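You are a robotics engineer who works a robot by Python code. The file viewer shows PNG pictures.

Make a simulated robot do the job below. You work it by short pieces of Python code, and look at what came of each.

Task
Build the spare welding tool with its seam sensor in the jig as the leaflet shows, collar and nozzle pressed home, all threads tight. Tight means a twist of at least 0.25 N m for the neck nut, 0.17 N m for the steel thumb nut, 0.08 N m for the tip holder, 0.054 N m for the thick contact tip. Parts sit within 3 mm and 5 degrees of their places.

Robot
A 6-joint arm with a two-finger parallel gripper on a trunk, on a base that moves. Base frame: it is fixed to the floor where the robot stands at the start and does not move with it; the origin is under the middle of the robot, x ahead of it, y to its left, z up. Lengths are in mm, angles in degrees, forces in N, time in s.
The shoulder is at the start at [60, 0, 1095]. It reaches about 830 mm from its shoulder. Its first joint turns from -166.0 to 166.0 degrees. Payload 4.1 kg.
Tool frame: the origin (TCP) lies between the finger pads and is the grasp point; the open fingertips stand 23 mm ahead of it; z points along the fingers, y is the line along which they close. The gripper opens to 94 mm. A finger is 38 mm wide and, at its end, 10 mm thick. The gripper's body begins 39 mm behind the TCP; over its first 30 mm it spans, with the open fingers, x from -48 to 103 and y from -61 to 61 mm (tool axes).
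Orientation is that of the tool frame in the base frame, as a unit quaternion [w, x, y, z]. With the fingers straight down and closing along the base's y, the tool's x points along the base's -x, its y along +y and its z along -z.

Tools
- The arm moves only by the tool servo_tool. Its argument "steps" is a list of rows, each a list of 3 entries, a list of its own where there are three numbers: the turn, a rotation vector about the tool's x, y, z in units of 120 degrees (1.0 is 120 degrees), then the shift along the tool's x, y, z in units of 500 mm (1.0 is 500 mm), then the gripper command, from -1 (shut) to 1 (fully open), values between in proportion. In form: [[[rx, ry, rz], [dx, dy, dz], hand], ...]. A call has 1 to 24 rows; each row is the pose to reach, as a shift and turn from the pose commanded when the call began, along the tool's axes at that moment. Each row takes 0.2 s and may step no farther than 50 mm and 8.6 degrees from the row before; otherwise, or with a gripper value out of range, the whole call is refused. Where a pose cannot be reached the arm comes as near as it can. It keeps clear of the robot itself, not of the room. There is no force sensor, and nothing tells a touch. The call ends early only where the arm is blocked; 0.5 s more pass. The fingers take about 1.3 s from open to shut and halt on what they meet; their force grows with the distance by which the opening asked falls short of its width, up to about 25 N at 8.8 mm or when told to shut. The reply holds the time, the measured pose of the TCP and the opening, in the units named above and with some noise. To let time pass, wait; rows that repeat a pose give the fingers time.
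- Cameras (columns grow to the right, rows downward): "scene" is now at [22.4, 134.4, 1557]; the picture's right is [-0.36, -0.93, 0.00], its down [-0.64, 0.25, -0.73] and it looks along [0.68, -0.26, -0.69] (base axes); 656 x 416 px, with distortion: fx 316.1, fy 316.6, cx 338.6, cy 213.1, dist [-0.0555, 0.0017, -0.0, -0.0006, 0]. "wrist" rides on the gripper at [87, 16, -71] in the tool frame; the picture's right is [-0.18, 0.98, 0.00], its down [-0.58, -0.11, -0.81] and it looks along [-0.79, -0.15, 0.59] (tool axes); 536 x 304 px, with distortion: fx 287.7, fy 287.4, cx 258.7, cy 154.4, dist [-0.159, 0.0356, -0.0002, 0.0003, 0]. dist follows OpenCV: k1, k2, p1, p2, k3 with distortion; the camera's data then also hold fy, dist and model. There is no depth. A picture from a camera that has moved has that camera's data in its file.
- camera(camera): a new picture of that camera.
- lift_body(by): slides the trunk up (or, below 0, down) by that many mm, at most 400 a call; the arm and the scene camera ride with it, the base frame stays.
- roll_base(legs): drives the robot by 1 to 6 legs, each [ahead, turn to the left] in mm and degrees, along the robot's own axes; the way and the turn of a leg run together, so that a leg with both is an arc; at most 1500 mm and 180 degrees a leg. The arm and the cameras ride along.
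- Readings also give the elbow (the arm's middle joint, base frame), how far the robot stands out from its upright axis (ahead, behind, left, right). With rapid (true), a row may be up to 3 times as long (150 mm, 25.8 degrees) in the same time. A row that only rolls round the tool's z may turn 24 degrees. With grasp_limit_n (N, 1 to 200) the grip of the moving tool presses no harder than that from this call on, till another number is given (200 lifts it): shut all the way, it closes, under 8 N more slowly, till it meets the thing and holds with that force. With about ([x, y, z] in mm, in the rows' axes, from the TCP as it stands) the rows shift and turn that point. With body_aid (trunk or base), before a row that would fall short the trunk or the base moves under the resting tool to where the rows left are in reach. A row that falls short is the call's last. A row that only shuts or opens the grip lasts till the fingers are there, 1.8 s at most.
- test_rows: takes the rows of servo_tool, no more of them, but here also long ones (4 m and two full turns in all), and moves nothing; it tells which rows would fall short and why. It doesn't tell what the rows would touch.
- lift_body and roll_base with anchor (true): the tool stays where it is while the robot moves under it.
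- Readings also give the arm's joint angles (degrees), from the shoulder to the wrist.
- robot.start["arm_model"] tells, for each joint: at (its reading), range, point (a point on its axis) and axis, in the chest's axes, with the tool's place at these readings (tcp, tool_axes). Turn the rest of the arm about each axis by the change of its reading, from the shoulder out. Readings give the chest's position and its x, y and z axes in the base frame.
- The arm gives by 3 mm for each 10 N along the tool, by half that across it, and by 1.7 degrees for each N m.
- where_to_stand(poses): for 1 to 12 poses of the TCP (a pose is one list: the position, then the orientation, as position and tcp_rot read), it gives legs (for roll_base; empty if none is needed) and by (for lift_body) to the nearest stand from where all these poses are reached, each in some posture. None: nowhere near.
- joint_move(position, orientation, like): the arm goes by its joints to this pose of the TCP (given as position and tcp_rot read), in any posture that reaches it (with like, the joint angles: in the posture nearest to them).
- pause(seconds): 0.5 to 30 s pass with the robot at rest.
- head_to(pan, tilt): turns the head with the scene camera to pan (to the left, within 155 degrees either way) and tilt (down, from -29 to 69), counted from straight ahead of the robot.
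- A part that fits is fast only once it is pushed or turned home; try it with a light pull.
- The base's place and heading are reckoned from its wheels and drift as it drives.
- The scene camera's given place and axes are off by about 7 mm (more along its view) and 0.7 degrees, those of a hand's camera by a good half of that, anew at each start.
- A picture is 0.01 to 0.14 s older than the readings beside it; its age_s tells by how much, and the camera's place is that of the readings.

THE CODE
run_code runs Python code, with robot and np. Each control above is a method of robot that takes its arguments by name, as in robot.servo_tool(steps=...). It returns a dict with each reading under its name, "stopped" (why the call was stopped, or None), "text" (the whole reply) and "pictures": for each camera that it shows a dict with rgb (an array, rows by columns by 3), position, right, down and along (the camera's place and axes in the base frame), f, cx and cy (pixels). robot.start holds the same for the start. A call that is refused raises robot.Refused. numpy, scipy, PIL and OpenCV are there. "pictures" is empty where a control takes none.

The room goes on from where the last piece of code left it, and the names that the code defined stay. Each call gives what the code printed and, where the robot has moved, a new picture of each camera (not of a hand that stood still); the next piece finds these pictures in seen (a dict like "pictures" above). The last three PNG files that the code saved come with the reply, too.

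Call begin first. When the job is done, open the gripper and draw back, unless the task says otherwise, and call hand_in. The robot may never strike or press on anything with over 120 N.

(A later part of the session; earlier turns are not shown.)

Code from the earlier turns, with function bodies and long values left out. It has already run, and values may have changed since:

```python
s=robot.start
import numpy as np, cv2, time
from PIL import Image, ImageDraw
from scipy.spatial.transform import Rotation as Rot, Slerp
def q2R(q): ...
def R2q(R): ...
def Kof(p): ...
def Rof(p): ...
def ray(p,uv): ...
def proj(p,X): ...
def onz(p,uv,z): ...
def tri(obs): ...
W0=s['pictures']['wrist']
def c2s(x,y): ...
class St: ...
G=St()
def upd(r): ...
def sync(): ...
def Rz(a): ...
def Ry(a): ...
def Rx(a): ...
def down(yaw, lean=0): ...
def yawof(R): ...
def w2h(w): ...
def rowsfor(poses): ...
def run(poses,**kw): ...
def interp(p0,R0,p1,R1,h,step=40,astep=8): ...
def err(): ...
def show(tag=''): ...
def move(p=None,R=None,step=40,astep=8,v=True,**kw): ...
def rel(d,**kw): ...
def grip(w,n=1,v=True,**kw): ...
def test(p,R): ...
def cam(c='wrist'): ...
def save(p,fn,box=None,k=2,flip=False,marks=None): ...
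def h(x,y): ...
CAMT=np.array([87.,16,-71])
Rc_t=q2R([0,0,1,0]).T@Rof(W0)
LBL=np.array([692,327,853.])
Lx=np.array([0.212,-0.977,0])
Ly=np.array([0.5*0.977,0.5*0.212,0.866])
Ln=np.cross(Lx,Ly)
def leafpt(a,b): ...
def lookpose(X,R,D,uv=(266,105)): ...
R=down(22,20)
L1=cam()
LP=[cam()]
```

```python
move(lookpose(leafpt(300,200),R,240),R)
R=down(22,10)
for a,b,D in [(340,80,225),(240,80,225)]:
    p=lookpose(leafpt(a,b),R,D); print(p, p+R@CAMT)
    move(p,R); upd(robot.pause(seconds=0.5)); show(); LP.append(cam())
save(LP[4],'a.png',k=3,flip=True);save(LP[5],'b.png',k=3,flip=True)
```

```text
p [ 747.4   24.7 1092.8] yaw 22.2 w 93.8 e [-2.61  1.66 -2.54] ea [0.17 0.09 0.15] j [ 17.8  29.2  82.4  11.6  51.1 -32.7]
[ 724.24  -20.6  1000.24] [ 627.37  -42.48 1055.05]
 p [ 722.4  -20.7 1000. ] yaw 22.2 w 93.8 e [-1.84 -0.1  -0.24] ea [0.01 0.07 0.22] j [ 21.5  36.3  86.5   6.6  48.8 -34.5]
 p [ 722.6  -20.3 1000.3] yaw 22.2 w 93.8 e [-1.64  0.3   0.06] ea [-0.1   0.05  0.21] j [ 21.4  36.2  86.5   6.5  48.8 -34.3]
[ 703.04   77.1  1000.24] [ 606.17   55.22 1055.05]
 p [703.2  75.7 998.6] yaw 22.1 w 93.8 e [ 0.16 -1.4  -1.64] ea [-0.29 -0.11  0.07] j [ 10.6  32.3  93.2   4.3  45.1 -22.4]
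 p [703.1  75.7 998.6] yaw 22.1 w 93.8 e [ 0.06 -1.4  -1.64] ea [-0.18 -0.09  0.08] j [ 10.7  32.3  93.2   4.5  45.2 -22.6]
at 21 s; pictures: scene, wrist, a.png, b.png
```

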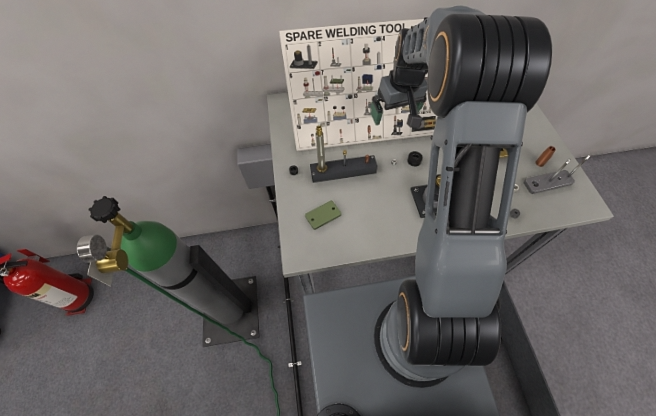

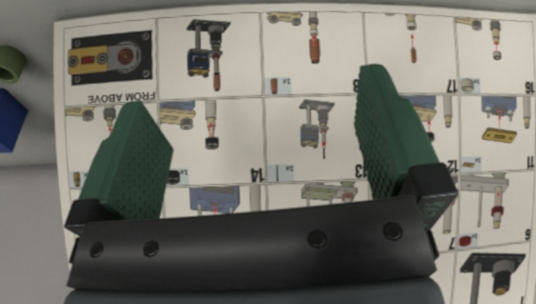

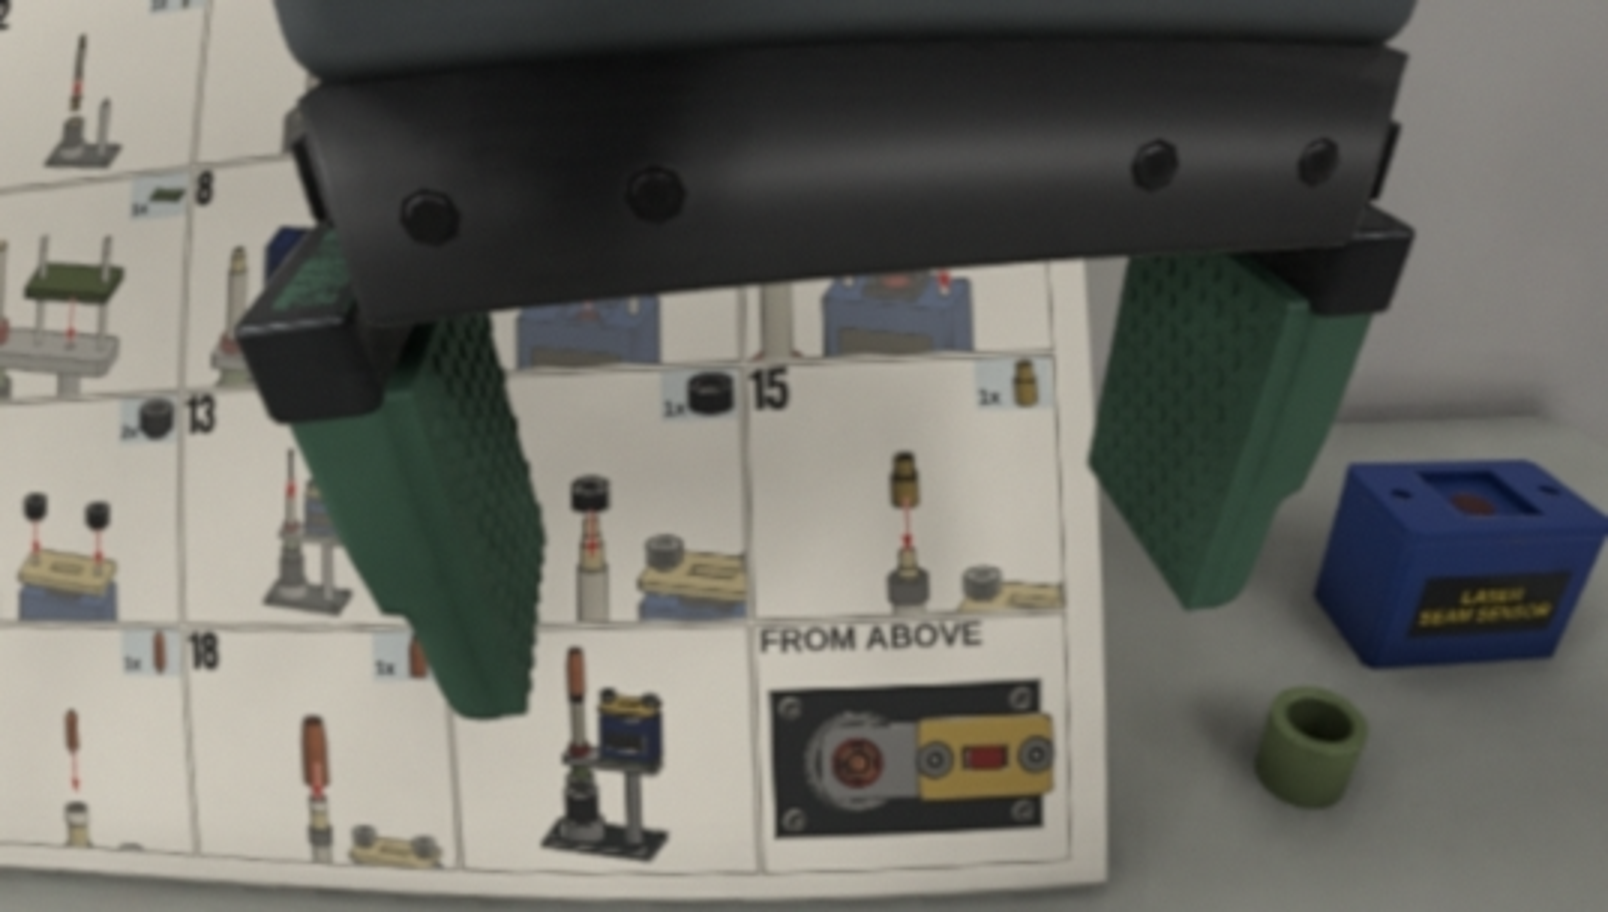

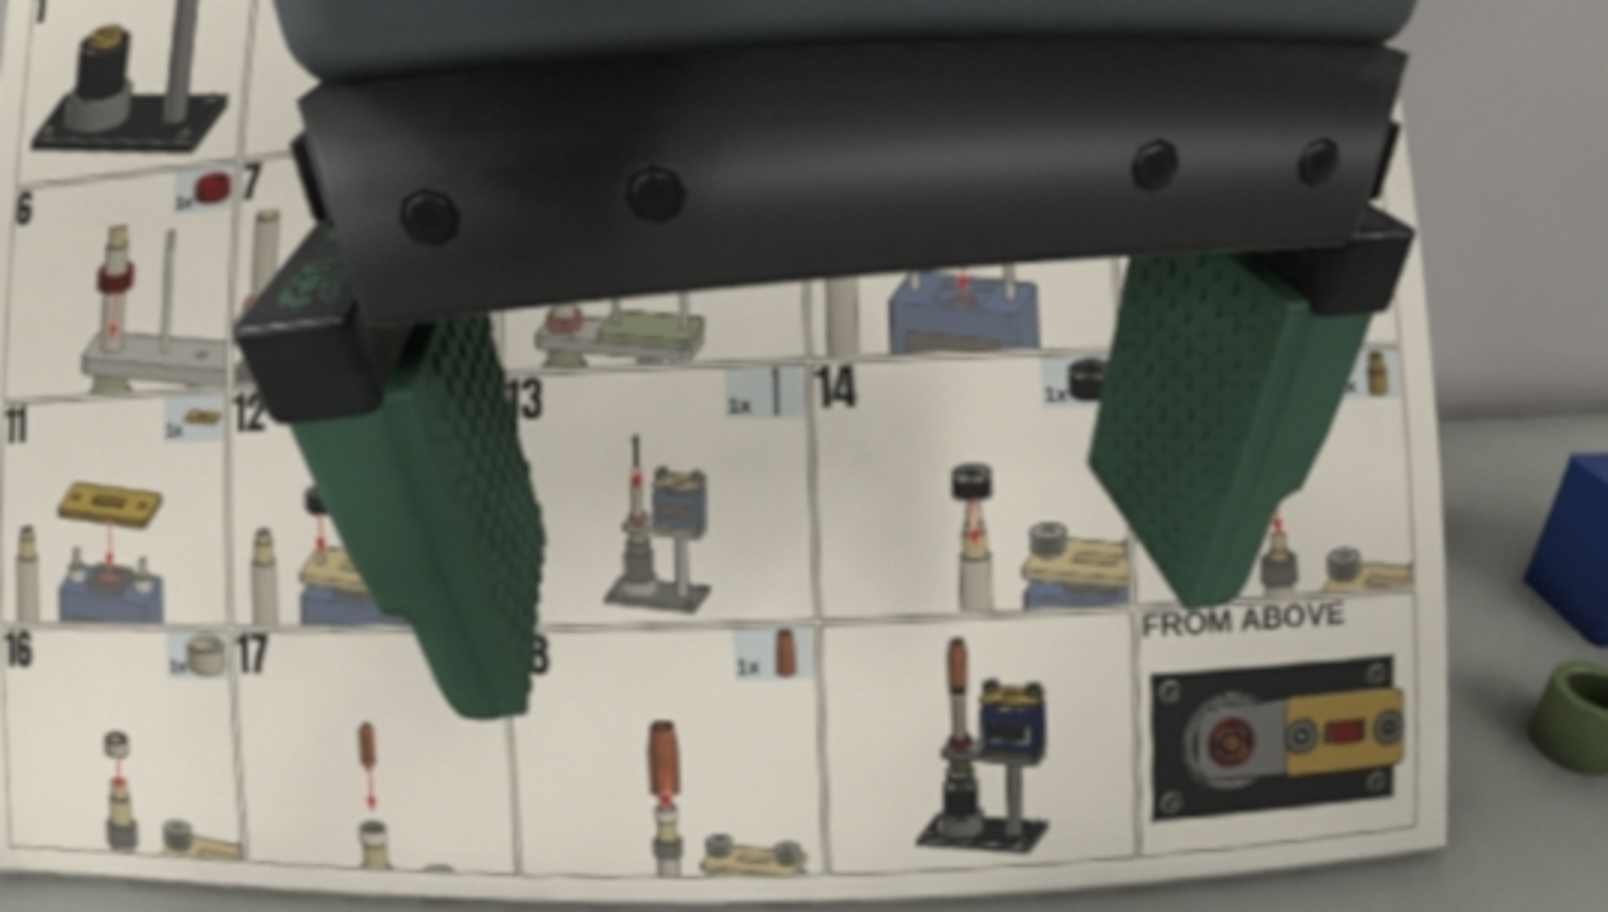

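```python
from scipy.optimize import least_squares
import os; print(os.cpu_count(), cv2.__version__)
gm=np.full((304,536),255,np.uint8)
cv2.fillPoly(gm,[np.array([(58,304),(60,205),(76,195),(98,136),(122,96),(144,96),(178,148),(166,212),(362,196),(350,120),(356,62),(386,60),(402,92),(416,98),(440,158),(462,190),(442,230),(452,304)])],0)
sift=cv2.SIFT_create(contrastThreshold=0.02)
def feats(p):
    g=cv2.cvtColor(p['rgb'],cv2.COLOR_RGB2GRAY); g=cv2.resize(g,None,fx=2,fy=2,interpolation=cv2.INTER_CUBIC)
    k,d=sift.detectAndCompute(g,cv2.resize(gm,None,fx=2,fy=2)); return np.array([x.pt for x in k])/2-.25,d
F=[feats(p) for p in LP]
pts=[]
for i in range(len(LP)):
    for j in range(i+1,len(LP)):
        m=cv2.BFMatcher().knnMatch(F[i][1],F[j][1],k=2); m=[a for a,b in m if a.distance<0.65*b.distance]
        for a in m:
            X,e=tri([(LP[i],F[i][0][a.queryIdx]),(LP[j],F[j][0][a.trainIdx])])
            if max(e)<3 and abs((X-LBL)@Ln)<30: pts.append(X)
pts=np.array(pts); print(len(pts))
for it in range(3):
    c=pts.mean(0); n=np.linalg.svd(pts-c)[2][2]; d=(pts-c)@n; pts=pts[np.abs(d)<2.5*d.std()]
n*=np.sign(n@Ln); print(c,n,d.std(),(c-LBL)@Ln)
def onplane(p,uv,c,n):
    o,d=ray(p,uv); return o+d*((c-o)@n)/(d@n)
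def fl(x,y,k=3): return (535-((x+.5)/k-.5),303-((y+.5)/k-.5))
for nm,p,xy in [('TL',LP[1],(42,315)),('TR',LP[0],(1037,263)),('BR',LP[4],(1106,880)),('BR',LP[5],(1446,846))]: print(nm,onplane(p,fl(*xy),c,n))
```

```text
2 4.12.0
1598
[804.03 147.09 987.54] [-0.85 -0.18  0.5 ] 1.7584619161079855 5.473950826188974
TL [ 833.53  364.86 1116.22]
TR [ 914.22  -49.08 1105.6 ]
BR [775.53 -79.09 857.54]
BR [775.54 -78.59 857.73]
at 21 s; pictures: none, as the robot has not moved
```

```python
LBR=np.array([775.5,-78.8,857.6]); Ln=n.copy(); Lx=np.cross([0,0,1],Ln); Lx/=np.linalg.norm(Lx); Ly=np.cross(Ln,Lx); LBL=LBR-420*Lx; print(Lx,Ly,LBL)
HULL=np.array([[x,y,z] for x in(-19,19) for y in (-57,57) for z in (23,-39)]+[[x,y,z] for x in(-48,103) for y in (-61,61) for z in (-39,-69)],float)
def leafclear(p,R): return float((((HULL@R.T)+p-LBL)@Ln).min())
def shot(p=None,R=None,**kw):
    if p is not None: move(p,R,v=False,**kw)
    upd(robot.pause(seconds=0.5)); q=cam(); q['cp']=G.cp.copy(); q['cR']=G.cR.copy(); q['j']=G.j.copy(); return q
R=down(22,24)
move(lookpose(leafpt(294,170),R,240),R)
CP={}
plan=[(r_,c_) for r_,cs in [(1,[4,3,2,1,0]),(0,[0,1,2,3,4])] for c_ in cs]
for r_,c_ in plan:
    X=leafpt(9+40+80.4*c_,229-63*r_); p=lookpose(X,R,172,uv=(264,125)); t=test(p,R); cl=leafclear(p,R)
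    print(r_,c_,p,round(cl,1),t)
```

```text
[ 0.21 -0.98  0.  ] [0.49 0.1  0.87] [689.21 332.24 857.6 ]
 p [ 726.5   27.7 1065.8] yaw 21.9 w 93.8 e [ 1.8  -0.38 -0.82] ea [-0.11  0.24 -0.09] j [ 18.2  25.6  93.8  16.4  40.4 -37.5]
1 4 [ 794.63  -29.38 1026.41] 20.6 every row is in reach
1 3 [ 778.11   49.31 1026.41] 20.6 every row is in reach
1 2 [ 761.59  127.99 1026.41] 20.6 every row is in reach
1 1 [ 745.08  206.68 1026.41] 20.6 every row is in reach
1 0 [ 728.56  285.36 1026.41] 20.6 every row is in reach
0 0 [ 759.17  291.79 1081.1 ] 20.6 every row is in reach
0 1 [ 775.69  213.11 1081.1 ] 20.6 every row is in reach
0 2 [ 792.21  134.42 1081.1 ] 20.6 every row is in reach
0 3 [ 808.72   55.74 1081.1 ] 20.6 every row is in reach
0 4 [ 825.24  -22.95 1081.1 ] 20.6 every row is in reach
at 22 s; pictures: scene, wrist
```

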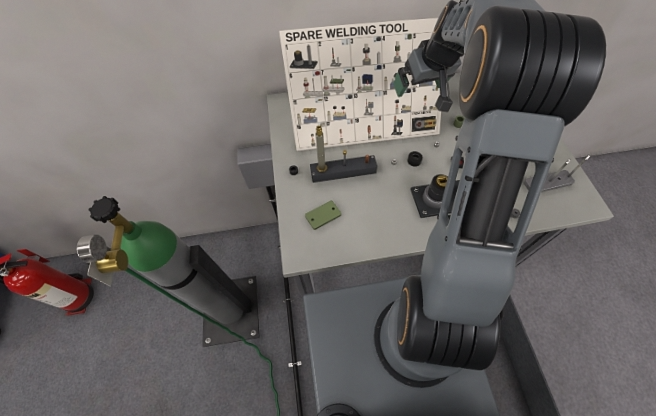

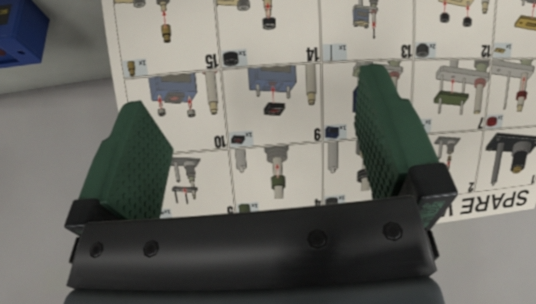

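```python
NECKTOP=np.array([610,250,1028.])
def boxclear(p,R,X):
    x=R.T@(X-p); lo=np.array([-50,-65,-140]);hi=np.array([112,65,-39]); d=np.maximum(np.maximum(lo-x,x-hi),0); return np.linalg.norm(d)
for r_,c_ in plan:
    R=down(22,8 if r_==1 else 22)
    X=leafpt(9+40+80.4*c_,229-63*r_); p=lookpose(X,R,176,uv=(264,125)); t=test(p,R); cl=leafclear(p,R); bc=boxclear(p,R,NECKTOP)
    print(r_,c_,p,round(cl,1),round(bc,1),t)
    if 'every' in t and cl>18 and bc>25:
        if (r_,c_)==(0,0): move(G.cp+Ln*25+[0,0,45],v=False)
        CP[r_,c_]=shot(p,R)
def sheet(ims,nc,fn):
    w,hh=ims[0].size; nr=(len(ims)+nc-1)//nc; S=Image.new('RGB',(w*nc,hh*nr))
    for i,I in enumerate(ims): S.paste(I,((i%nc)*w,(i//nc)*hh))
    S.save(fn)
for r_,fn in [(0,'a.png'),(1,'b.png')]:
    sheet([save(CP[r_,c_],None,(175,50,355,200),k=3.2,flip=True) for c_ in range(5) if (r_,c_) in CP],3,fn)
```

```text
1 4 [ 799.66  -26.83 1042.47] 24.5 266.3 every row is in reach
1 3 [ 783.14   51.86 1042.47] 24.5 188.2 every row is in reach
1 2 [ 766.62  130.54 1042.47] 24.5 111.6 every row is in reach
1 1 [ 750.1   209.23 1042.47] 24.5 45.3 every row is in reach
1 0 [ 733.59  287.91 1042.47] 24.5 39.5 every row is in reach
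0 0 [ 756.37  291.18 1084.34] 24.7 60.2 every row is in reach
0 1 [ 772.89  212.49 1084.34] 24.7 62.0 every row is in reach
0 2 [ 789.41  133.81 1084.34] 24.7 121.1 every row is in reach
0 3 [ 805.93   55.12 1084.34] 24.7 196.0 every row is in reach
0 4 [ 822.44  -23.56 1084.34] 24.7 274.0 every row is in reach
at 38 s; pictures: scene, wrist, a.png, b.png
```

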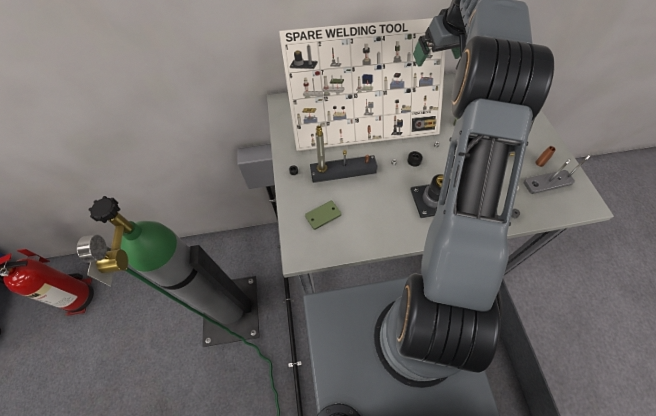

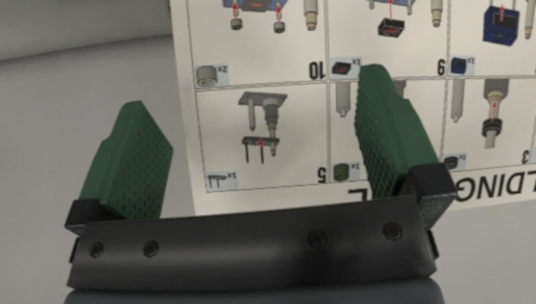

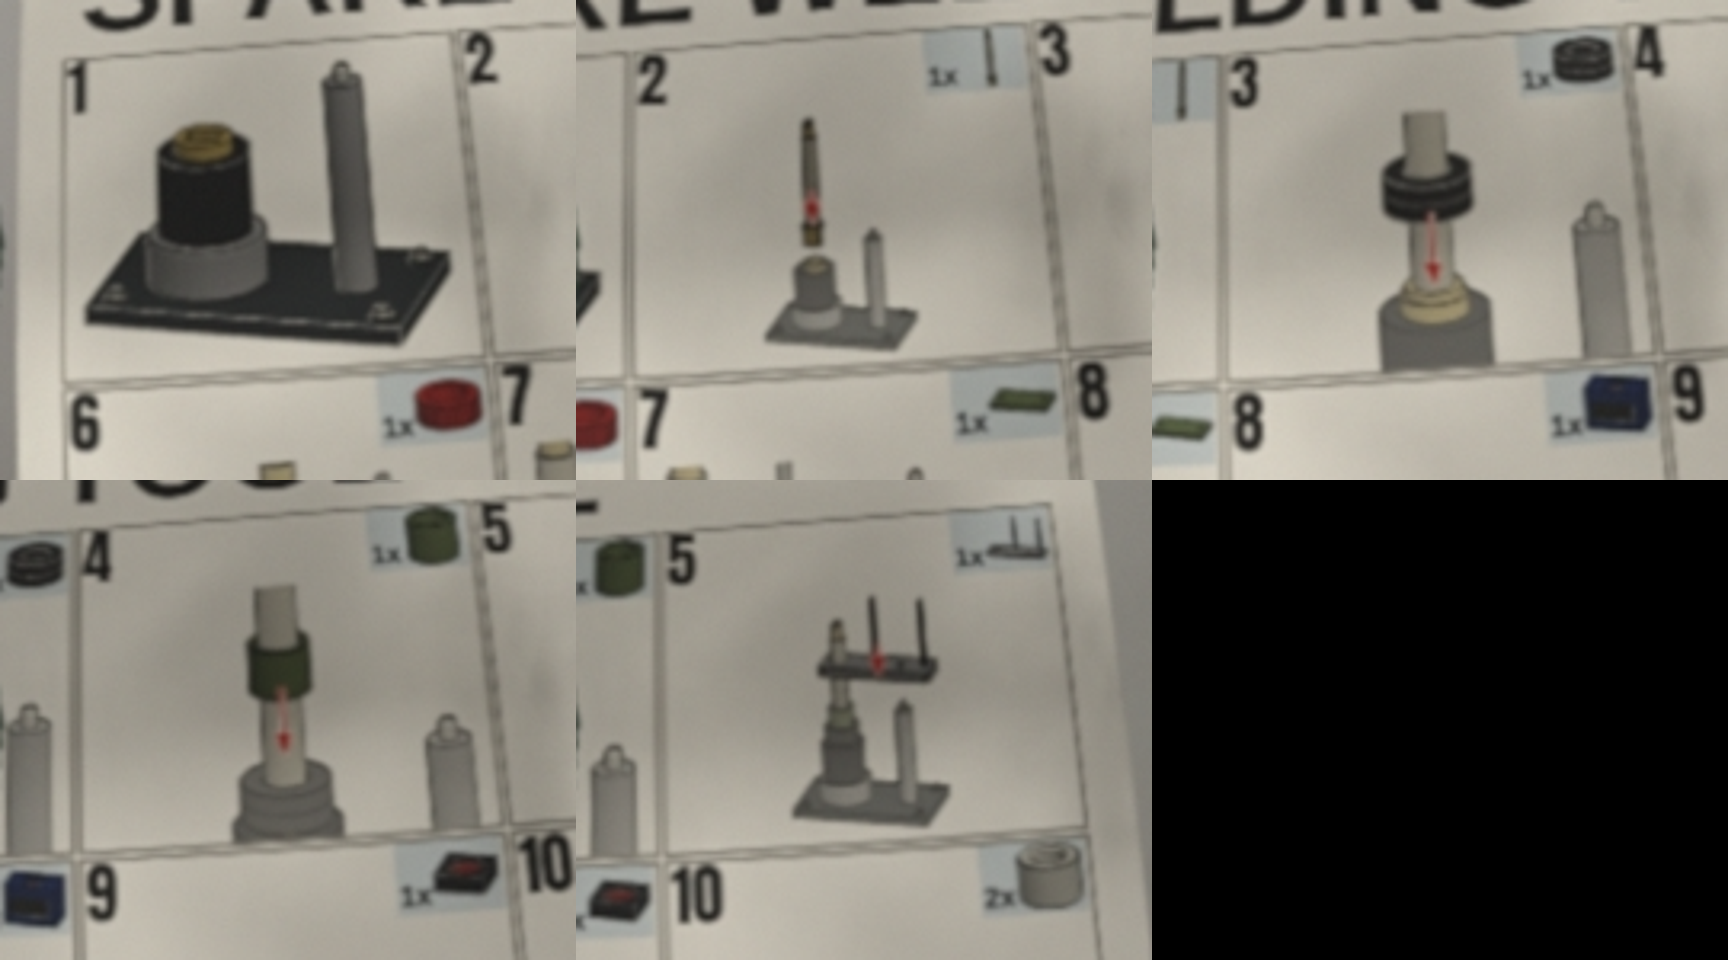

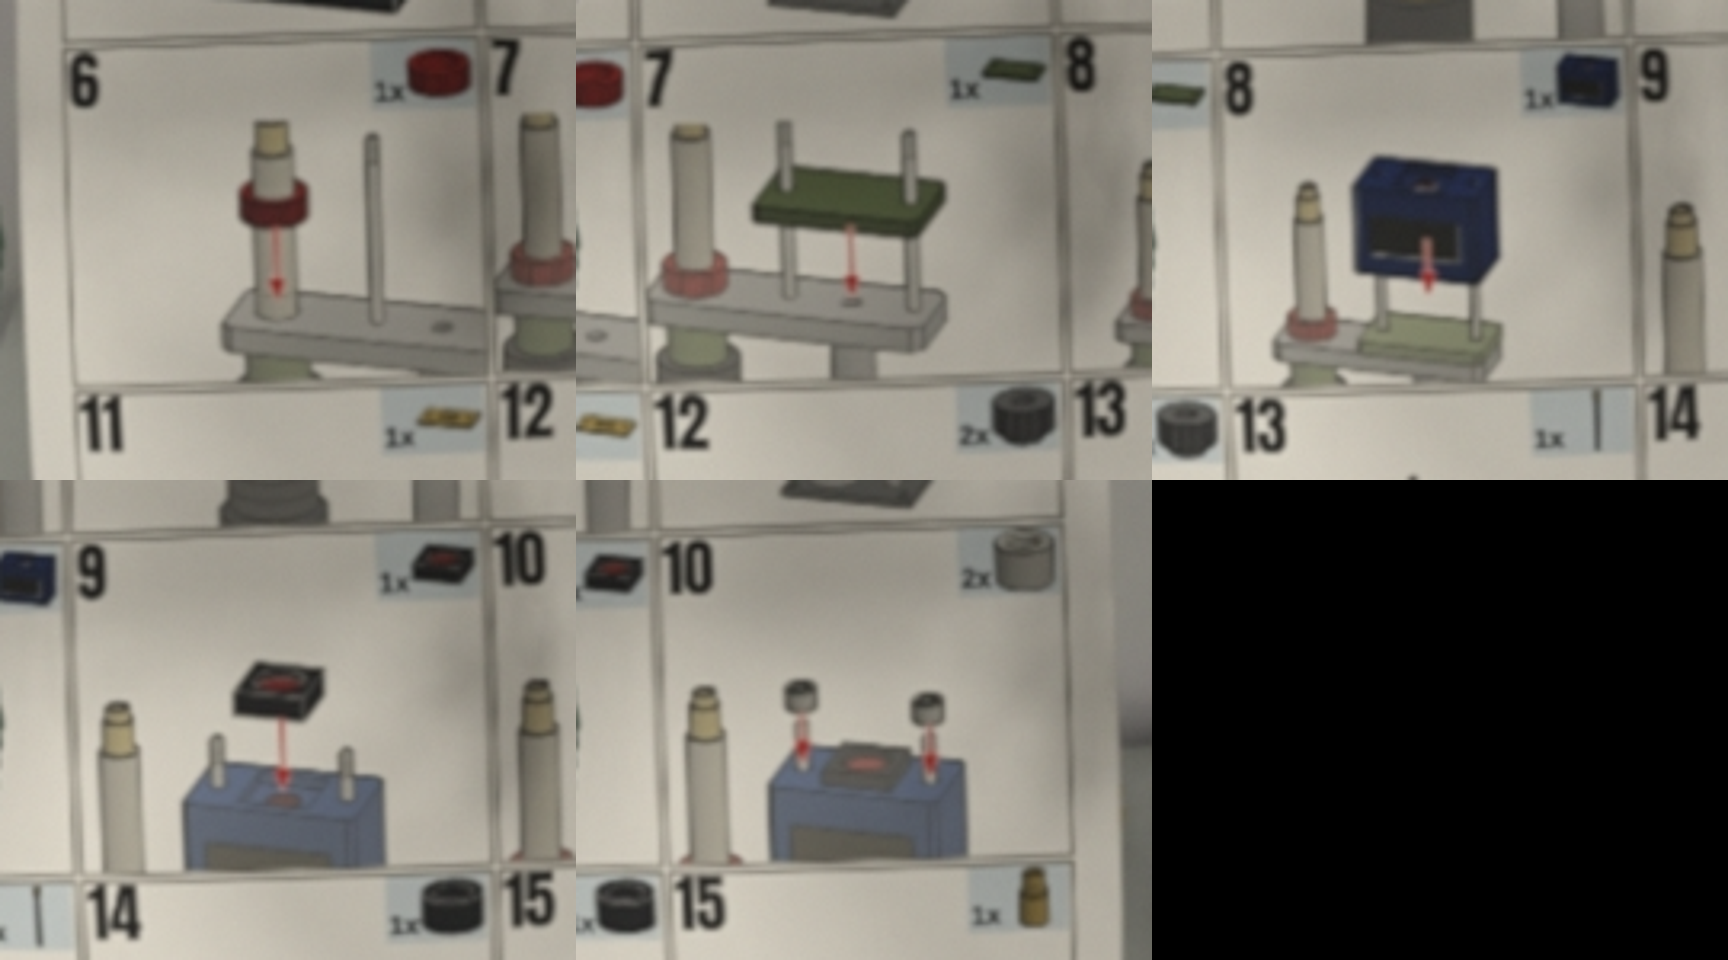

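```python
move(G.cp+Ln*30,v=False)
for r_,c_ in [(2,4),(2,3),(2,2),(3,2),(3,3),(3,4)]:
    R=down(22,5)
    X=leafpt(9+40+80.4*c_,229-63*r_); p=lookpose(X,R,178,uv=(264,120)); t=test(p,R); cl=leafclear(p,R); bc=boxclear(p,R,NECKTOP)
    print(r_,c_,p,round(cl,1),round(bc,1),t)
    if 'every' in t and cl>18 and bc>25 and p[2]>920:
        CP[r_,c_]=shot(p,R)
sheet([save(CP[r_,c_],None,(175,45,355,195),k=3.2,flip=True) for r_ in (2,3) for c_ in range(5) if (r_,c_) in CP],3,'a.png')
move(G.cp+Ln*40+[0,0,80],v=False)
CAL=[]
rng=np.random.default_rng(0)
for yaw,lean,roll,a,b,D in [(22,10,0,280,150,280),(55,10,0,280,150,280),(70,0,0,300,150,300),(40,25,15,280,170,270),(-10,10,0,330,150,280),(-25,0,0,350,170,300),(0,25,-15,330,170,270),(22,-10,0,280,130,280),(22,35,0,280,190,300),(22,10,25,280,150,280),(22,10,-25,300,150,280),(22,10,0,280,150,280),(22,10,0,280,150,360)]:
    R=down(yaw,lean)@Ry(0)@Rx(roll); p=lookpose(leafpt(a,b),R,D); t=test(p,R); cl=leafclear(p,R); bc=boxclear(p,R,NECKTOP)
    print(yaw,lean,roll,p,round(cl,1),round(bc,1),t)
    if 'every' in t and cl>50 and bc>60 and p[2]>1030:
        CAL.append(shot(p,R)); print(*err())
```

```text
2 4 [771.38 -32.46 993.88] 25.7 257.3 every row is in reach
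2 3 [754.87  46.23 993.88] 25.7 178.2 every row is in reach
2 2 [738.35 124.91 993.88] 25.7 99.1 every row is in reach
3 2 [707.74 118.49 939.2 ] 25.7 93.6 every row is in reach
3 3 [724.25  39.8  939.2 ] 25.7 172.7 every row is in reach
3 4 [740.77 -38.88 939.2 ] 25.7 251.8 every row is in reach
22 10 0 [ 697.73   38.42 1098.21] 126.9 196.3 every row is in reach
[-2.53 -2.82  4.49] [-0.01  0.18  0.22]
55 10 0 [ 736.51  -22.3  1098.21] 84.7 251.8 every row is in reach
[-0.31 -2.   -0.41] [0.1  0.21 0.16]
70 0 0 [ 768.82  -52.49 1132.85] 75.5 297.1 every row is in reach
[ 0.98 -0.51 -0.35] [ 0.   -0.   -0.04]
40 25 15 [ 695.53   20.22 1068.88] 115.2 183.4 every row is in reach
[-0.13  0.38  1.12] [-0.02  0.17  0.03]
-10 10 0 [ 707.93   59.42 1098.21] 105.9 138.8 every row is in reach
[-0.73 -1.42 -0.31] [-0.05  0.09  0.09]
-25 0 0 [ 742.49   71.04 1150.21] 92.3 186.3 every row is in reach
[ 3.31 -0.94  0.09] [-0.22  0.05 -0.07]
0 25 -15 [ 698.89    6.35 1074.55] 125.8 199.9 every row is in reach
[ 2.41 -2.55 -0.25] [-0.07  0.05  0.08]
22 -10 0 [ 730.08   53.38 1117.35] 103.4 210.2 every row is in reach
[-0.08 -1.18 -1.35] [ 0.26  0.1  -0.26]
22 35 0 [ 666.01   24.08 1073.2 ] 144.5 190.7 every row is in reach
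[ 0.69 -1.08 -1.5 ] [-0.13 -0.12 -0.05]
22 10 25 [ 680.37   89.63 1080.7 ] 125.0 115.8 every row is in reach
[ 0.83 -2.53 -1.5 ] [ 0.05 -0.12  0.15]
22 10 -25 [ 724.06  -33.05 1091.62] 102.3 291.2 every row is in reach
[ 0.34 -2.05  0.48] [-0.15  0.16 -0.11]
22 10 0 [ 697.73   38.42 1098.21] 126.9 196.3 every row is in reach
[ 0.07 -2.02 -1.91] [ 0.21 -0.13 -0.23]
22 10 0 [ 635.23   22.15 1145.42] 206.3 227.2 every row is in reach
[ 0.97 -2.65 -4.32] [ 0.33 -0.1  -0.33]
at 73 s; pictures: scene, wrist, a.png
```

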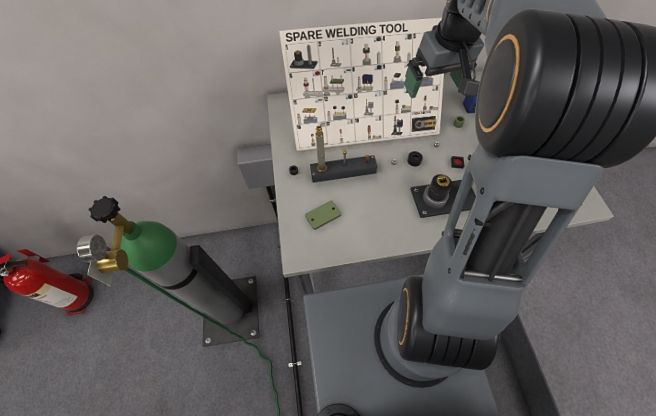

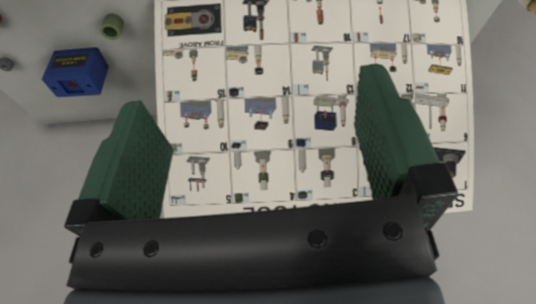

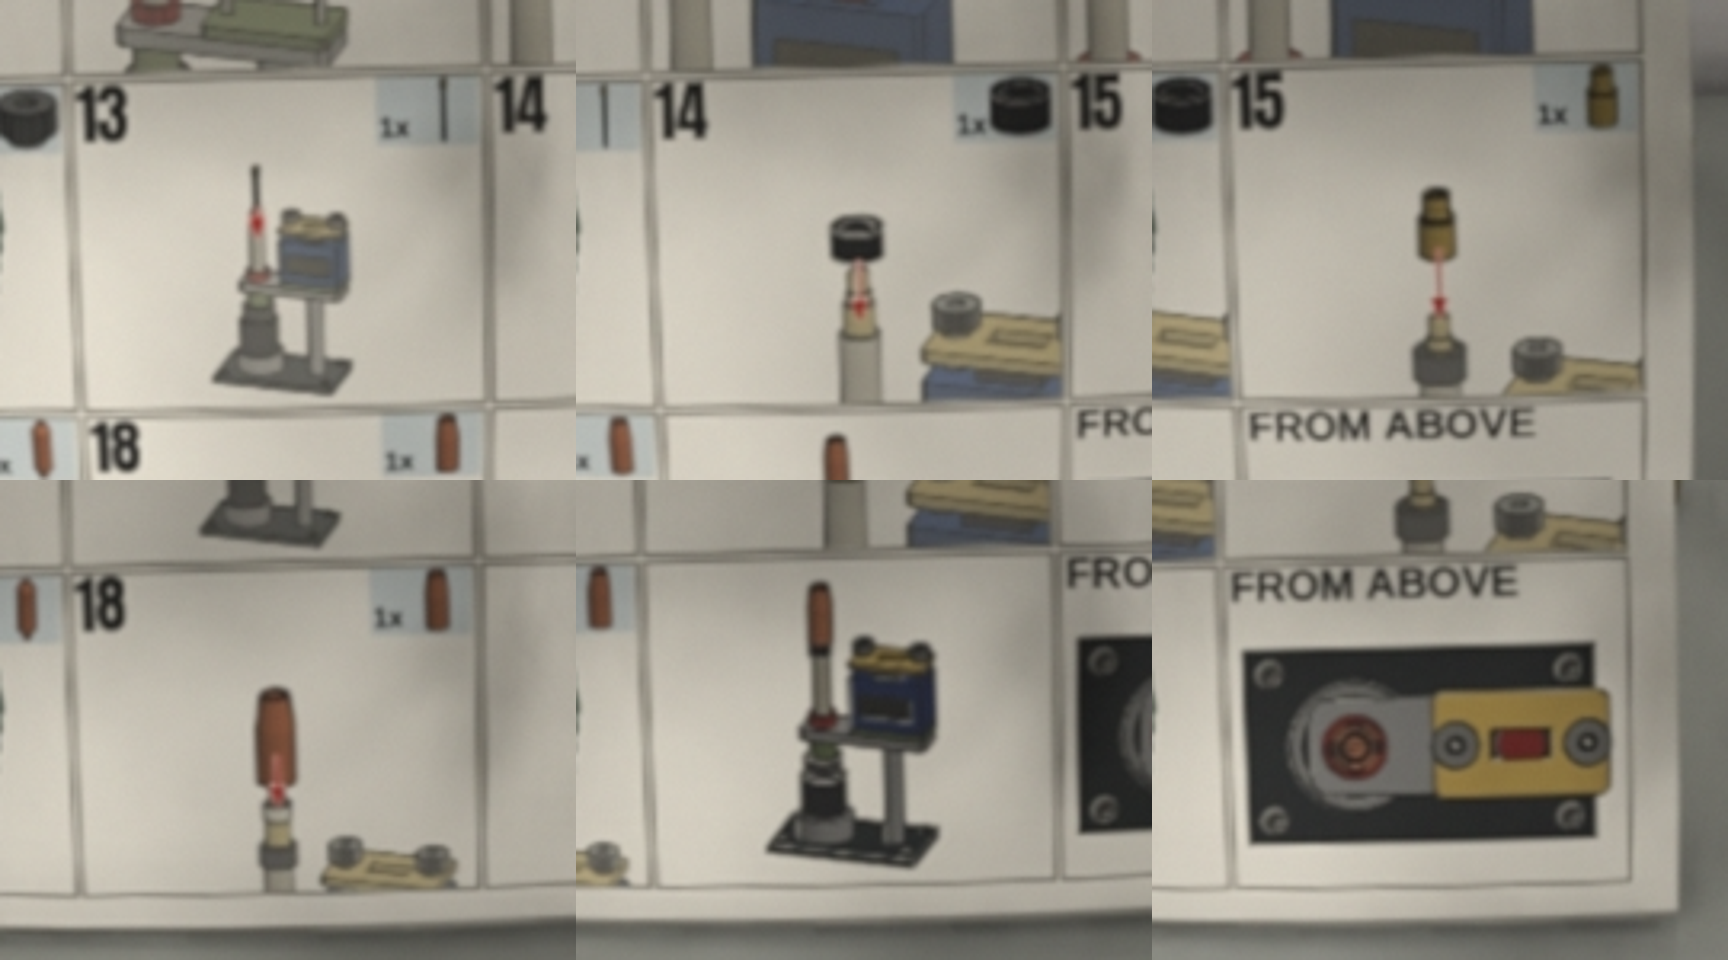

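```python
from scipy.sparse import lil_matrix
ALL=list(CP.values())+CAL
KW=Kof(W0); DW=np.array(W0['dist'],float)
LR=np.array([Lx,Ly,Ln]).T
def pj(Xc):
    x=Xc[...,0]/Xc[...,2];y=Xc[...,1]/Xc[...,2];r2=x*x+y*y;k1,k2,p1_,p2_,k3=DW
    f=1+k1*r2+k2*r2*r2
    return np.stack([KW[0,0]*(x*f+2*p1_*x*y+p2_*(r2+2*x*x))+KW[0,2],KW[1,1]*(y*f+p1_*(r2+2*y*y)+2*p2_*x*y)+KW[1,2]],-1)
SC=2.0
ga,gb=np.meshgrid(np.arange(0,420*SC)/SC,np.arange(0,297*SC)/SC); GP=np.stack([ga,gb,0*ga],-1)
gme=cv2.erode(gm,np.ones((7,7),np.uint8)); gme[:2]=0;gme[-2:]=0;gme[:,:2]=0;gme[:,-2:]=0
def rect(p,pose):
    Rc,tc=pose; Xc=(GP-tc)@Rc; uv=pj(Xc).astype(np.float32)
    g=np.log(cv2.cvtColor(p['rgb'],cv2.COLOR_RGB2GRAY).astype(np.float32)+40)
    I=cv2.remap(g,uv[...,0],uv[...,1],cv2.INTER_CUBIC); m=cv2.remap(gme,uv[...,0],uv[...,1],cv2.INTER_NEAREST)>0
    m&=(Xc[...,2]>30)&((Xc[...,0]**2+Xc[...,1]**2)<1.6*Xc[...,2]**2)
    return I,m,Xc[...,2]
poses=[(LR.T@Rof(p),LR.T@(p['position']-LBL)) for p in ALL]
# coarse: SIFT tracks against picture 0 of CAL in rectified space
def u8(I): return np.clip((I-4.0)*160,0,255).astype(np.uint8)
RI=[rect(p,po) for p,po in zip(ALL,poses)]
def rf(I,m):
    k,d=sift.detectAndCompute(u8(I),cv2.erode(m.astype(np.uint8),np.ones((15,15),np.uint8))); return np.array([x.pt for x in k])/SC,d
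RF=[rf(I,m) for I,m,_ in RI]
done={len(CP)}; DB=RF[len(CP)]
order=list(range(len(CP)+1,len(ALL)))+list(range(len(CP)))
for i in order:
    m=cv2.BFMatcher().knnMatch(RF[i][1],DB[1],k=1); m=[a[0] for a in m if np.linalg.norm(RF[i][0][a[0].queryIdx]-DB[0][a[0].trainIdx])<12 and a[0].distance<250]
    A=np.c_[DB[0][[a.trainIdx for a in m]],np.zeros(len(m))]; Rc,tc=poses[i]
    uv=pj((np.c_[RF[i][0][[a.queryIdx for a in m]],np.zeros(len(m))]-tc)@Rc)
    f=lambda x:np.r_[(pj((A-tc-x[3:])@(Rot.from_rotvec(x[:3]).as_matrix()@Rc))-uv).ravel(),x[:3]*50]
    x=least_squares(f,np.zeros(6),loss='cauchy',f_scale=1).x
    poses[i]=(Rot.from_rotvec(x[:3]).as_matrix()@Rc,tc+x[3:])
    I,mm,_=rect(ALL[i],poses[i]); a,b=rf(I,mm); DB=(np.r_[DB[0],a],np.r_[DB[1],b])
def hp(I,m,s1=1.2,s2=8):
    mf=m.astype(np.float32); a=cv2.GaussianBlur(I*mf,(0,0),s1)/(cv2.GaussianBlur(mf,(0,0),s1)+1e-6); b=cv2.GaussianBlur(I*mf,(0,0),s2)/(cv2.GaussianBlur(mf,(0,0),s2)+1e-6); return (a-b)*mf
def mosaic():
    RI=[rect(p,po) for p,po in zip(ALL,poses)]; H=[hp(I,m) for I,m,_ in RI]
    Wt=[m/np.maximum(z,100)**3 for _,m,z in RI]; M=sum(a*w for a,w in zip(H,Wt))/(sum(Wt)+1e-15); return M.astype(np.float32),H,RI
M,H,RI=mosaic(); Image.fromarray(np.clip(128+M[::-1]*200,0,255).astype(np.uint8)).save('a.png')
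```

```text
at 73 s; pictures: a.png
```

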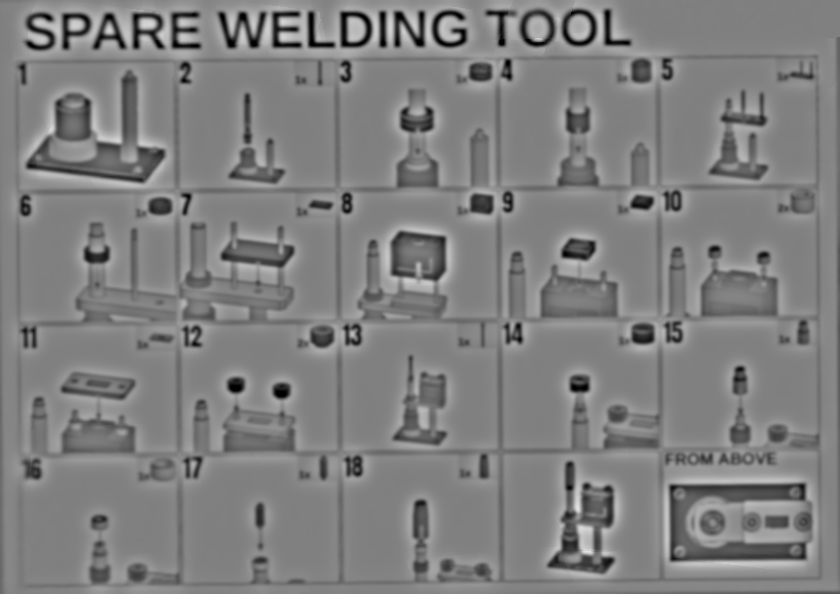

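```python
def subpix(r):
    _,mx,_,(x,y)=cv2.minMaxLoc(r)
    if x==0 or y==0 or x==r.shape[1]-1 or y==r.shape[0]-1: return None
    a=r[y-1:y+2,x-1:x+2].astype(float); gx=(a[1,2]-a[1,0])/2; gy=(a[2,1]-a[0,1])/2
    Hh=np.array([[a[1,2]-2*a[1,1]+a[1,0],(a[2,2]+a[0,0]-a[0,2]-a[2,0])/4],[0,a[2,1]-2*a[1,1]+a[0,1]]]);Hh[1,0]=Hh[0,1]
    d=-np.linalg.solve(Hh-1e-9*np.eye(2),[gx,gy])
    if np.abs(d).max()>1: return None
    return np.array([x,y])+d,mx
def matchM(Hi,m,pose,C,hw=13,sr=5):
    out=[]; Rc,tc=pose
    for k,(x,y) in enumerate(C):
        if not m[y-hw-sr:y+hw+sr+1,x-hw-sr:x+hw+sr+1].all(): continue
        r=cv2.matchTemplate(Hi[y-hw-sr:y+hw+sr+1,x-hw-sr:x+hw+sr+1].astype(np.float32),M[y-hw:y+hw+1,x-hw:x+hw+1],cv2.TM_CCOEFF_NORMED); s_=subpix(r)
        if s_ is None or s_[1]<0.85: continue
        P=np.r_[(np.array([x,y])+s_[0]-sr)/SC,0]; out.append((k,pj((P-tc)@Rc)))
    return out
for it in range(2):
    M,H,RI=mosaic()
    mk=np.zeros(M.shape,np.uint8); mk[22:-22,22:-24]=1
    C=cv2.goodFeaturesToTrack(M,400,0.02,16,mask=mk,blockSize=15)[:,0].astype(int)
    ob=[(i,k,uv) for i in range(len(ALL)) for k,uv in matchM(H[i],RI[i][1],poses[i],C)]
    oi=np.array([o[0] for o in ob]);ok=np.array([o[1] for o in ob]);ouv=np.array([o[2] for o in ob]); N=len(ALL);Kp=len(C)
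    R0=np.array([p[0] for p in poses]);T0=np.array([p[1] for p in poses])
    def f(x):
        c_=x[:6*N].reshape(N,6); P=np.c_[C/SC+x[6*N:].reshape(Kp,2),np.zeros(Kp)]
        Rr=Rot.from_rotvec(c_[:,:3]/200).as_matrix()@R0
        Xc=np.einsum('ni,nij->nj',P[ok]-T0[oi]-c_[oi,3:],Rr[oi]); return np.r_[(pj(Xc)-ouv).ravel(),x[6*N:]*0.003]
    Sp=lil_matrix((2*len(ob)+2*Kp,6*N+2*Kp),dtype=int)
    for n_,(i,k,_) in enumerate(ob): Sp[2*n_:2*n_+2,6*i:6*i+6]=1; Sp[2*n_:2*n_+2,6*N+2*k:6*N+2*k+2]=1
    for k in range(2*Kp): Sp[2*len(ob)+k,6*N+k]=1
    from scipy.optimize._numdiff import approx_derivative, group_columns
    import scipy.sparse as sp, scipy.sparse.linalg as spl
    Sp=Sp.tocsr(); grp=group_columns(Sp); x=np.zeros(6*N+2*Kp)
    for _ in range(6):
        r_=f(x); J=approx_derivative(f,x,method='2-point',abs_step=1e-5,sparsity=(Sp,grp)); w=1/(1+(r_/0.3)**2)
        x-=spl.spsolve((J.T@sp.diags(w)@J+1e-8*sp.eye(len(x))).tocsc(),J.T@(w*r_))
    c_=x[:6*N].reshape(N,6); poses=[(Rot.from_rotvec(c_[i,:3]/200).as_matrix()@R0[i],T0[i]+c_[i,3:]) for i in range(N)]
    print(len(ob),np.median(np.abs(f(x)[:2*len(ob)])),np.bincount(oi))
def handeye(getp,idx,pr=True):
    def g(x):
        Rw=Rot.from_rotvec(x[:3]).as_matrix()@LR; tw=LBL+x[3:6]; Rh=Rot.from_rotvec(x[6:9]).as_matrix()@Rc_t; th=CAMT+x[9:12]; o=[]
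        for i in idx:
            p_,R_=getp(ALL[i]); Rc,tc=poses[i]; Rt=Rw@Rc@Rh.T; pt=tw+Rw@tc*(1+x[12])-Rt@th
            o.append(np.r_[pt-p_,Rot.from_matrix(Rt@R_.T).as_rotvec(degrees=True)*4])
        return np.array(o)
    s_=least_squares(lambda x:g(x).ravel(),np.zeros(13)); o=g(s_.x); o[:,3:]/=4
    print('he',np.degrees(s_.x[6:9]),s_.x[9:12],'scale',s_.x[12],'rms',np.sqrt((o**2).mean(0))); return s_.x,o
idx=range(len(ALL))
xa,oa=handeye(lambda p:(p['cp'],p['cR']),idx); xb,obb=handeye(lambda p:(p['tp'],p['tR']),idx)
xc,oc=handeye(lambda p:(p['position']-Rof(p)@Rc_t.T@CAMT,Rof(p)@Rc_t.T),idx)
print(np.c_[oa,obb,oc])
```

```text
2501 0.03890447607729186 [ 57  56  89  64  58  44  45  67  49  45  58  67  80  51  32  43 146  90 106 110  97  87  99 165 135 106 148 146 161]
2501 0.03823194240814587 [ 55  56  88  63  57  45  45  69  49  46  57  68  79  50  33  42 149  89 107 110  96  88 100 163 135 107 147 148 160]
he [-0.45 -0.03  0.12] [ 7.    4.92 -1.11] scale 0.006665136990644992 rms [1.09 1.06 1.55 0.11 0.11 0.11]
he [-0.46  0.19  0.14] [ 6.11  3.66 -0.79] scale 0.0011843158704105089 rms [0.63 0.43 0.48 0.08 0.07 0.05]
he [-0.4   0.28  0.1 ] [ 6.7   4.67 -1.61] scale 0.003043212089580497 rms [0.55 0.51 0.65 0.06 0.06 0.04]
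[[-1.48  1.31  0.62 -0.06  0.14  0.06  0.12  0.41 -0.5   0.06 -0.06  0.03  0.73 -1.13  0.89  0.1   0.09 -0.02]
 [ 1.45  0.85  0.15 -0.07  0.1   0.03  0.57 -0.4  -0.04  0.    0.12  0.    0.4   0.03  0.88 -0.    0.06 -0.04]
 [-0.72 -0.41  0.5  -0.1   0.09  0.01 -0.75 -0.1   0.58 -0.02  0.12 -0.01 -0.27  0.32 -0.47 -0.03  0.03 -0.02]
 [ 0.8   0.32 -2.38 -0.09  0.12  0.01  0.79 -0.14 -0.24 -0.02  0.15 -0.02 -0.3  -0.55  0.65 -0.04  0.07 -0.05]
 [ 0.47  0.9  -1.77 -0.11  0.14  0.01 -0.6  -0.01 -0.79 -0.13  0.03 -0.02  0.13 -0.31 -1.08 -0.03  0.07  0.03]
 [-0.78 -1.5   1.39 -0.03 -0.01 -0.02 -1.15  0.07 -0.14  0.17  0.04  0.   -0.45  0.05  0.7  -0.09  0.02 -0.01]
 [ 1.66 -1.98 -0.79 -0.01  0.05 -0.03  0.44  0.33  0.03  0.08  0.09 -0.03 -0.04  0.36 -1.15  0.05 -0.02 -0.01]
 [ 1.34  0.99 -0.21  0.01 -0.04  0.02  0.18 -0.56  0.85  0.21  0.02  0.04  0.6  -0.69 -0.11  0.02 -0.07 -0.07]
 [-0.63  0.68 -0.92  0.03 -0.03  0.    0.08 -1.02  0.1   0.12  0.    0.   -0.51  0.47 -0.82 -0.05  0.01 -0.03]
 [-1.04  1.75 -0.32  0.02 -0.06 -0.03  0.34 -0.41 -0.45  0.1  -0.02 -0.03  0.72  0.71 -0.74 -0.09 -0.08 -0.01]
 [ 1.86  1.35 -2.08 -0.05  0.01  0.15  1.11  0.4  -0.19  0.03  0.    0.03 -0.27  0.17  0.28  0.07  0.    0.06]
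 [ 1.07  0.83  0.63 -0.08 -0.01  0.11  0.47 -0.16  0.17  0.01 -0.03 -0.01  0.22 -0.36  0.13 -0.02  0.08 -0.01]
 [ 1.46  1.    0.99 -0.1  -0.01  0.09 -0.8   0.25 -0.02 -0.01 -0.03 -0.03 -0.25  0.2   0.02  0.02  0.03 -0.06]
 [-1.33 -0.66  1.38 -0.1  -0.02  0.1   1.14  0.25 -0.06 -0.01 -0.04 -0.02  0.58  0.33 -0.14 -0.04 -0.08 -0.01]
 [-0.59 -1.05 -1.48 -0.06  0.01  0.15  0.34 -1.09  0.94  0.03 -0.01  0.03  1.05  0.35  0.56  0.07  0.03  0.05]
 [-1.16 -1.33 -0.06 -0.06 -0.01  0.16 -0.87 -0.32 -0.19  0.03 -0.03  0.04  0.33  0.8  -0.72 -0.   -0.03  0.12]
 [-2.63 -1.78  5.28  0.07  0.22  0.06  0.43 -0.15  0.04 -0.    0.09 -0.11 -0.1  -0.67  0.3  -0.04  0.02  0.  ]
 [-0.5  -0.99 -0.27  0.05  0.02  0.04 -0.35 -0.34 -0.59 -0.04 -0.07 -0.08 -1.33 -0.28  1.    0.04 -0.01  0.01]
 [ 0.74  0.78  0.52  0.   -0.18 -0.06 -0.51 -0.02 -0.11  0.05 -0.01  0.03  0.11 -0.39 -0.82  0.08  0.02  0.02]
 [ 0.3   1.76  1.76  0.08 -0.1  -0.18  0.56  0.02 -0.23  0.03 -0.2  -0.12 -0.4  -0.22 -0.87  0.09  0.04  0.08]
 [-0.67  0.3  -0.07  0.    0.05  0.12  1.12  0.54 -0.61 -0.16 -0.01  0.08  0.44  0.54 -0.04 -0.03 -0.02  0.04]
 [ 1.28  0.34  0.46  0.02 -0.   -0.03 -0.6   0.12 -0.94 -0.01  0.    0.08 -0.92 -0.46  0.53 -0.12 -0.06 -0.01]
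 [ 1.08 -1.14  0.41  0.01  0.04  0.05 -0.69  0.34  0.34 -0.07  0.02 -0.05 -0.03 -0.88  0.21 -0.07  0.03  0.01]
 [-0.47 -0.29  0.39  0.29  0.08 -0.25  0.11 -0.29  0.74 -0.06  0.03  0.06 -0.53 -0.14  0.15 -0.07  0.07 -0.01]
 [-0.17  0.4  -0.49 -0.06 -0.23 -0.05 -0.4   0.22  0.49 -0.02 -0.07  0.03  0.09 -0.44  0.28  0.02 -0.05 -0.03]
 [ 0.03 -0.3   0.69  0.07 -0.09  0.01 -0.23  0.73  0.95 -0.09  0.09 -0.    0.41  0.61  0.56 -0.04 -0.   -0.  ]
 [-0.37 -0.43  0.43 -0.03  0.08 -0.06 -0.34  0.55 -0.21  0.04 -0.02 -0.   -0.85  0.58 -1.05  0.05  0.12 -0.  ]
 [-0.24 -0.37 -1.19  0.26 -0.16 -0.26  0.19  0.44 -0.01 -0.03  0.01  0.01  0.7   0.34  0.51  0.02 -0.02 -0.  ]
 [-0.77 -1.31 -3.58  0.31 -0.23 -0.24 -0.7   0.32  0.08 -0.11 -0.08  0.13 -0.25  0.64  0.35  0.07 -0.09 -0.01]]
at 73 s; pictures: none, as the robot has not moved
```

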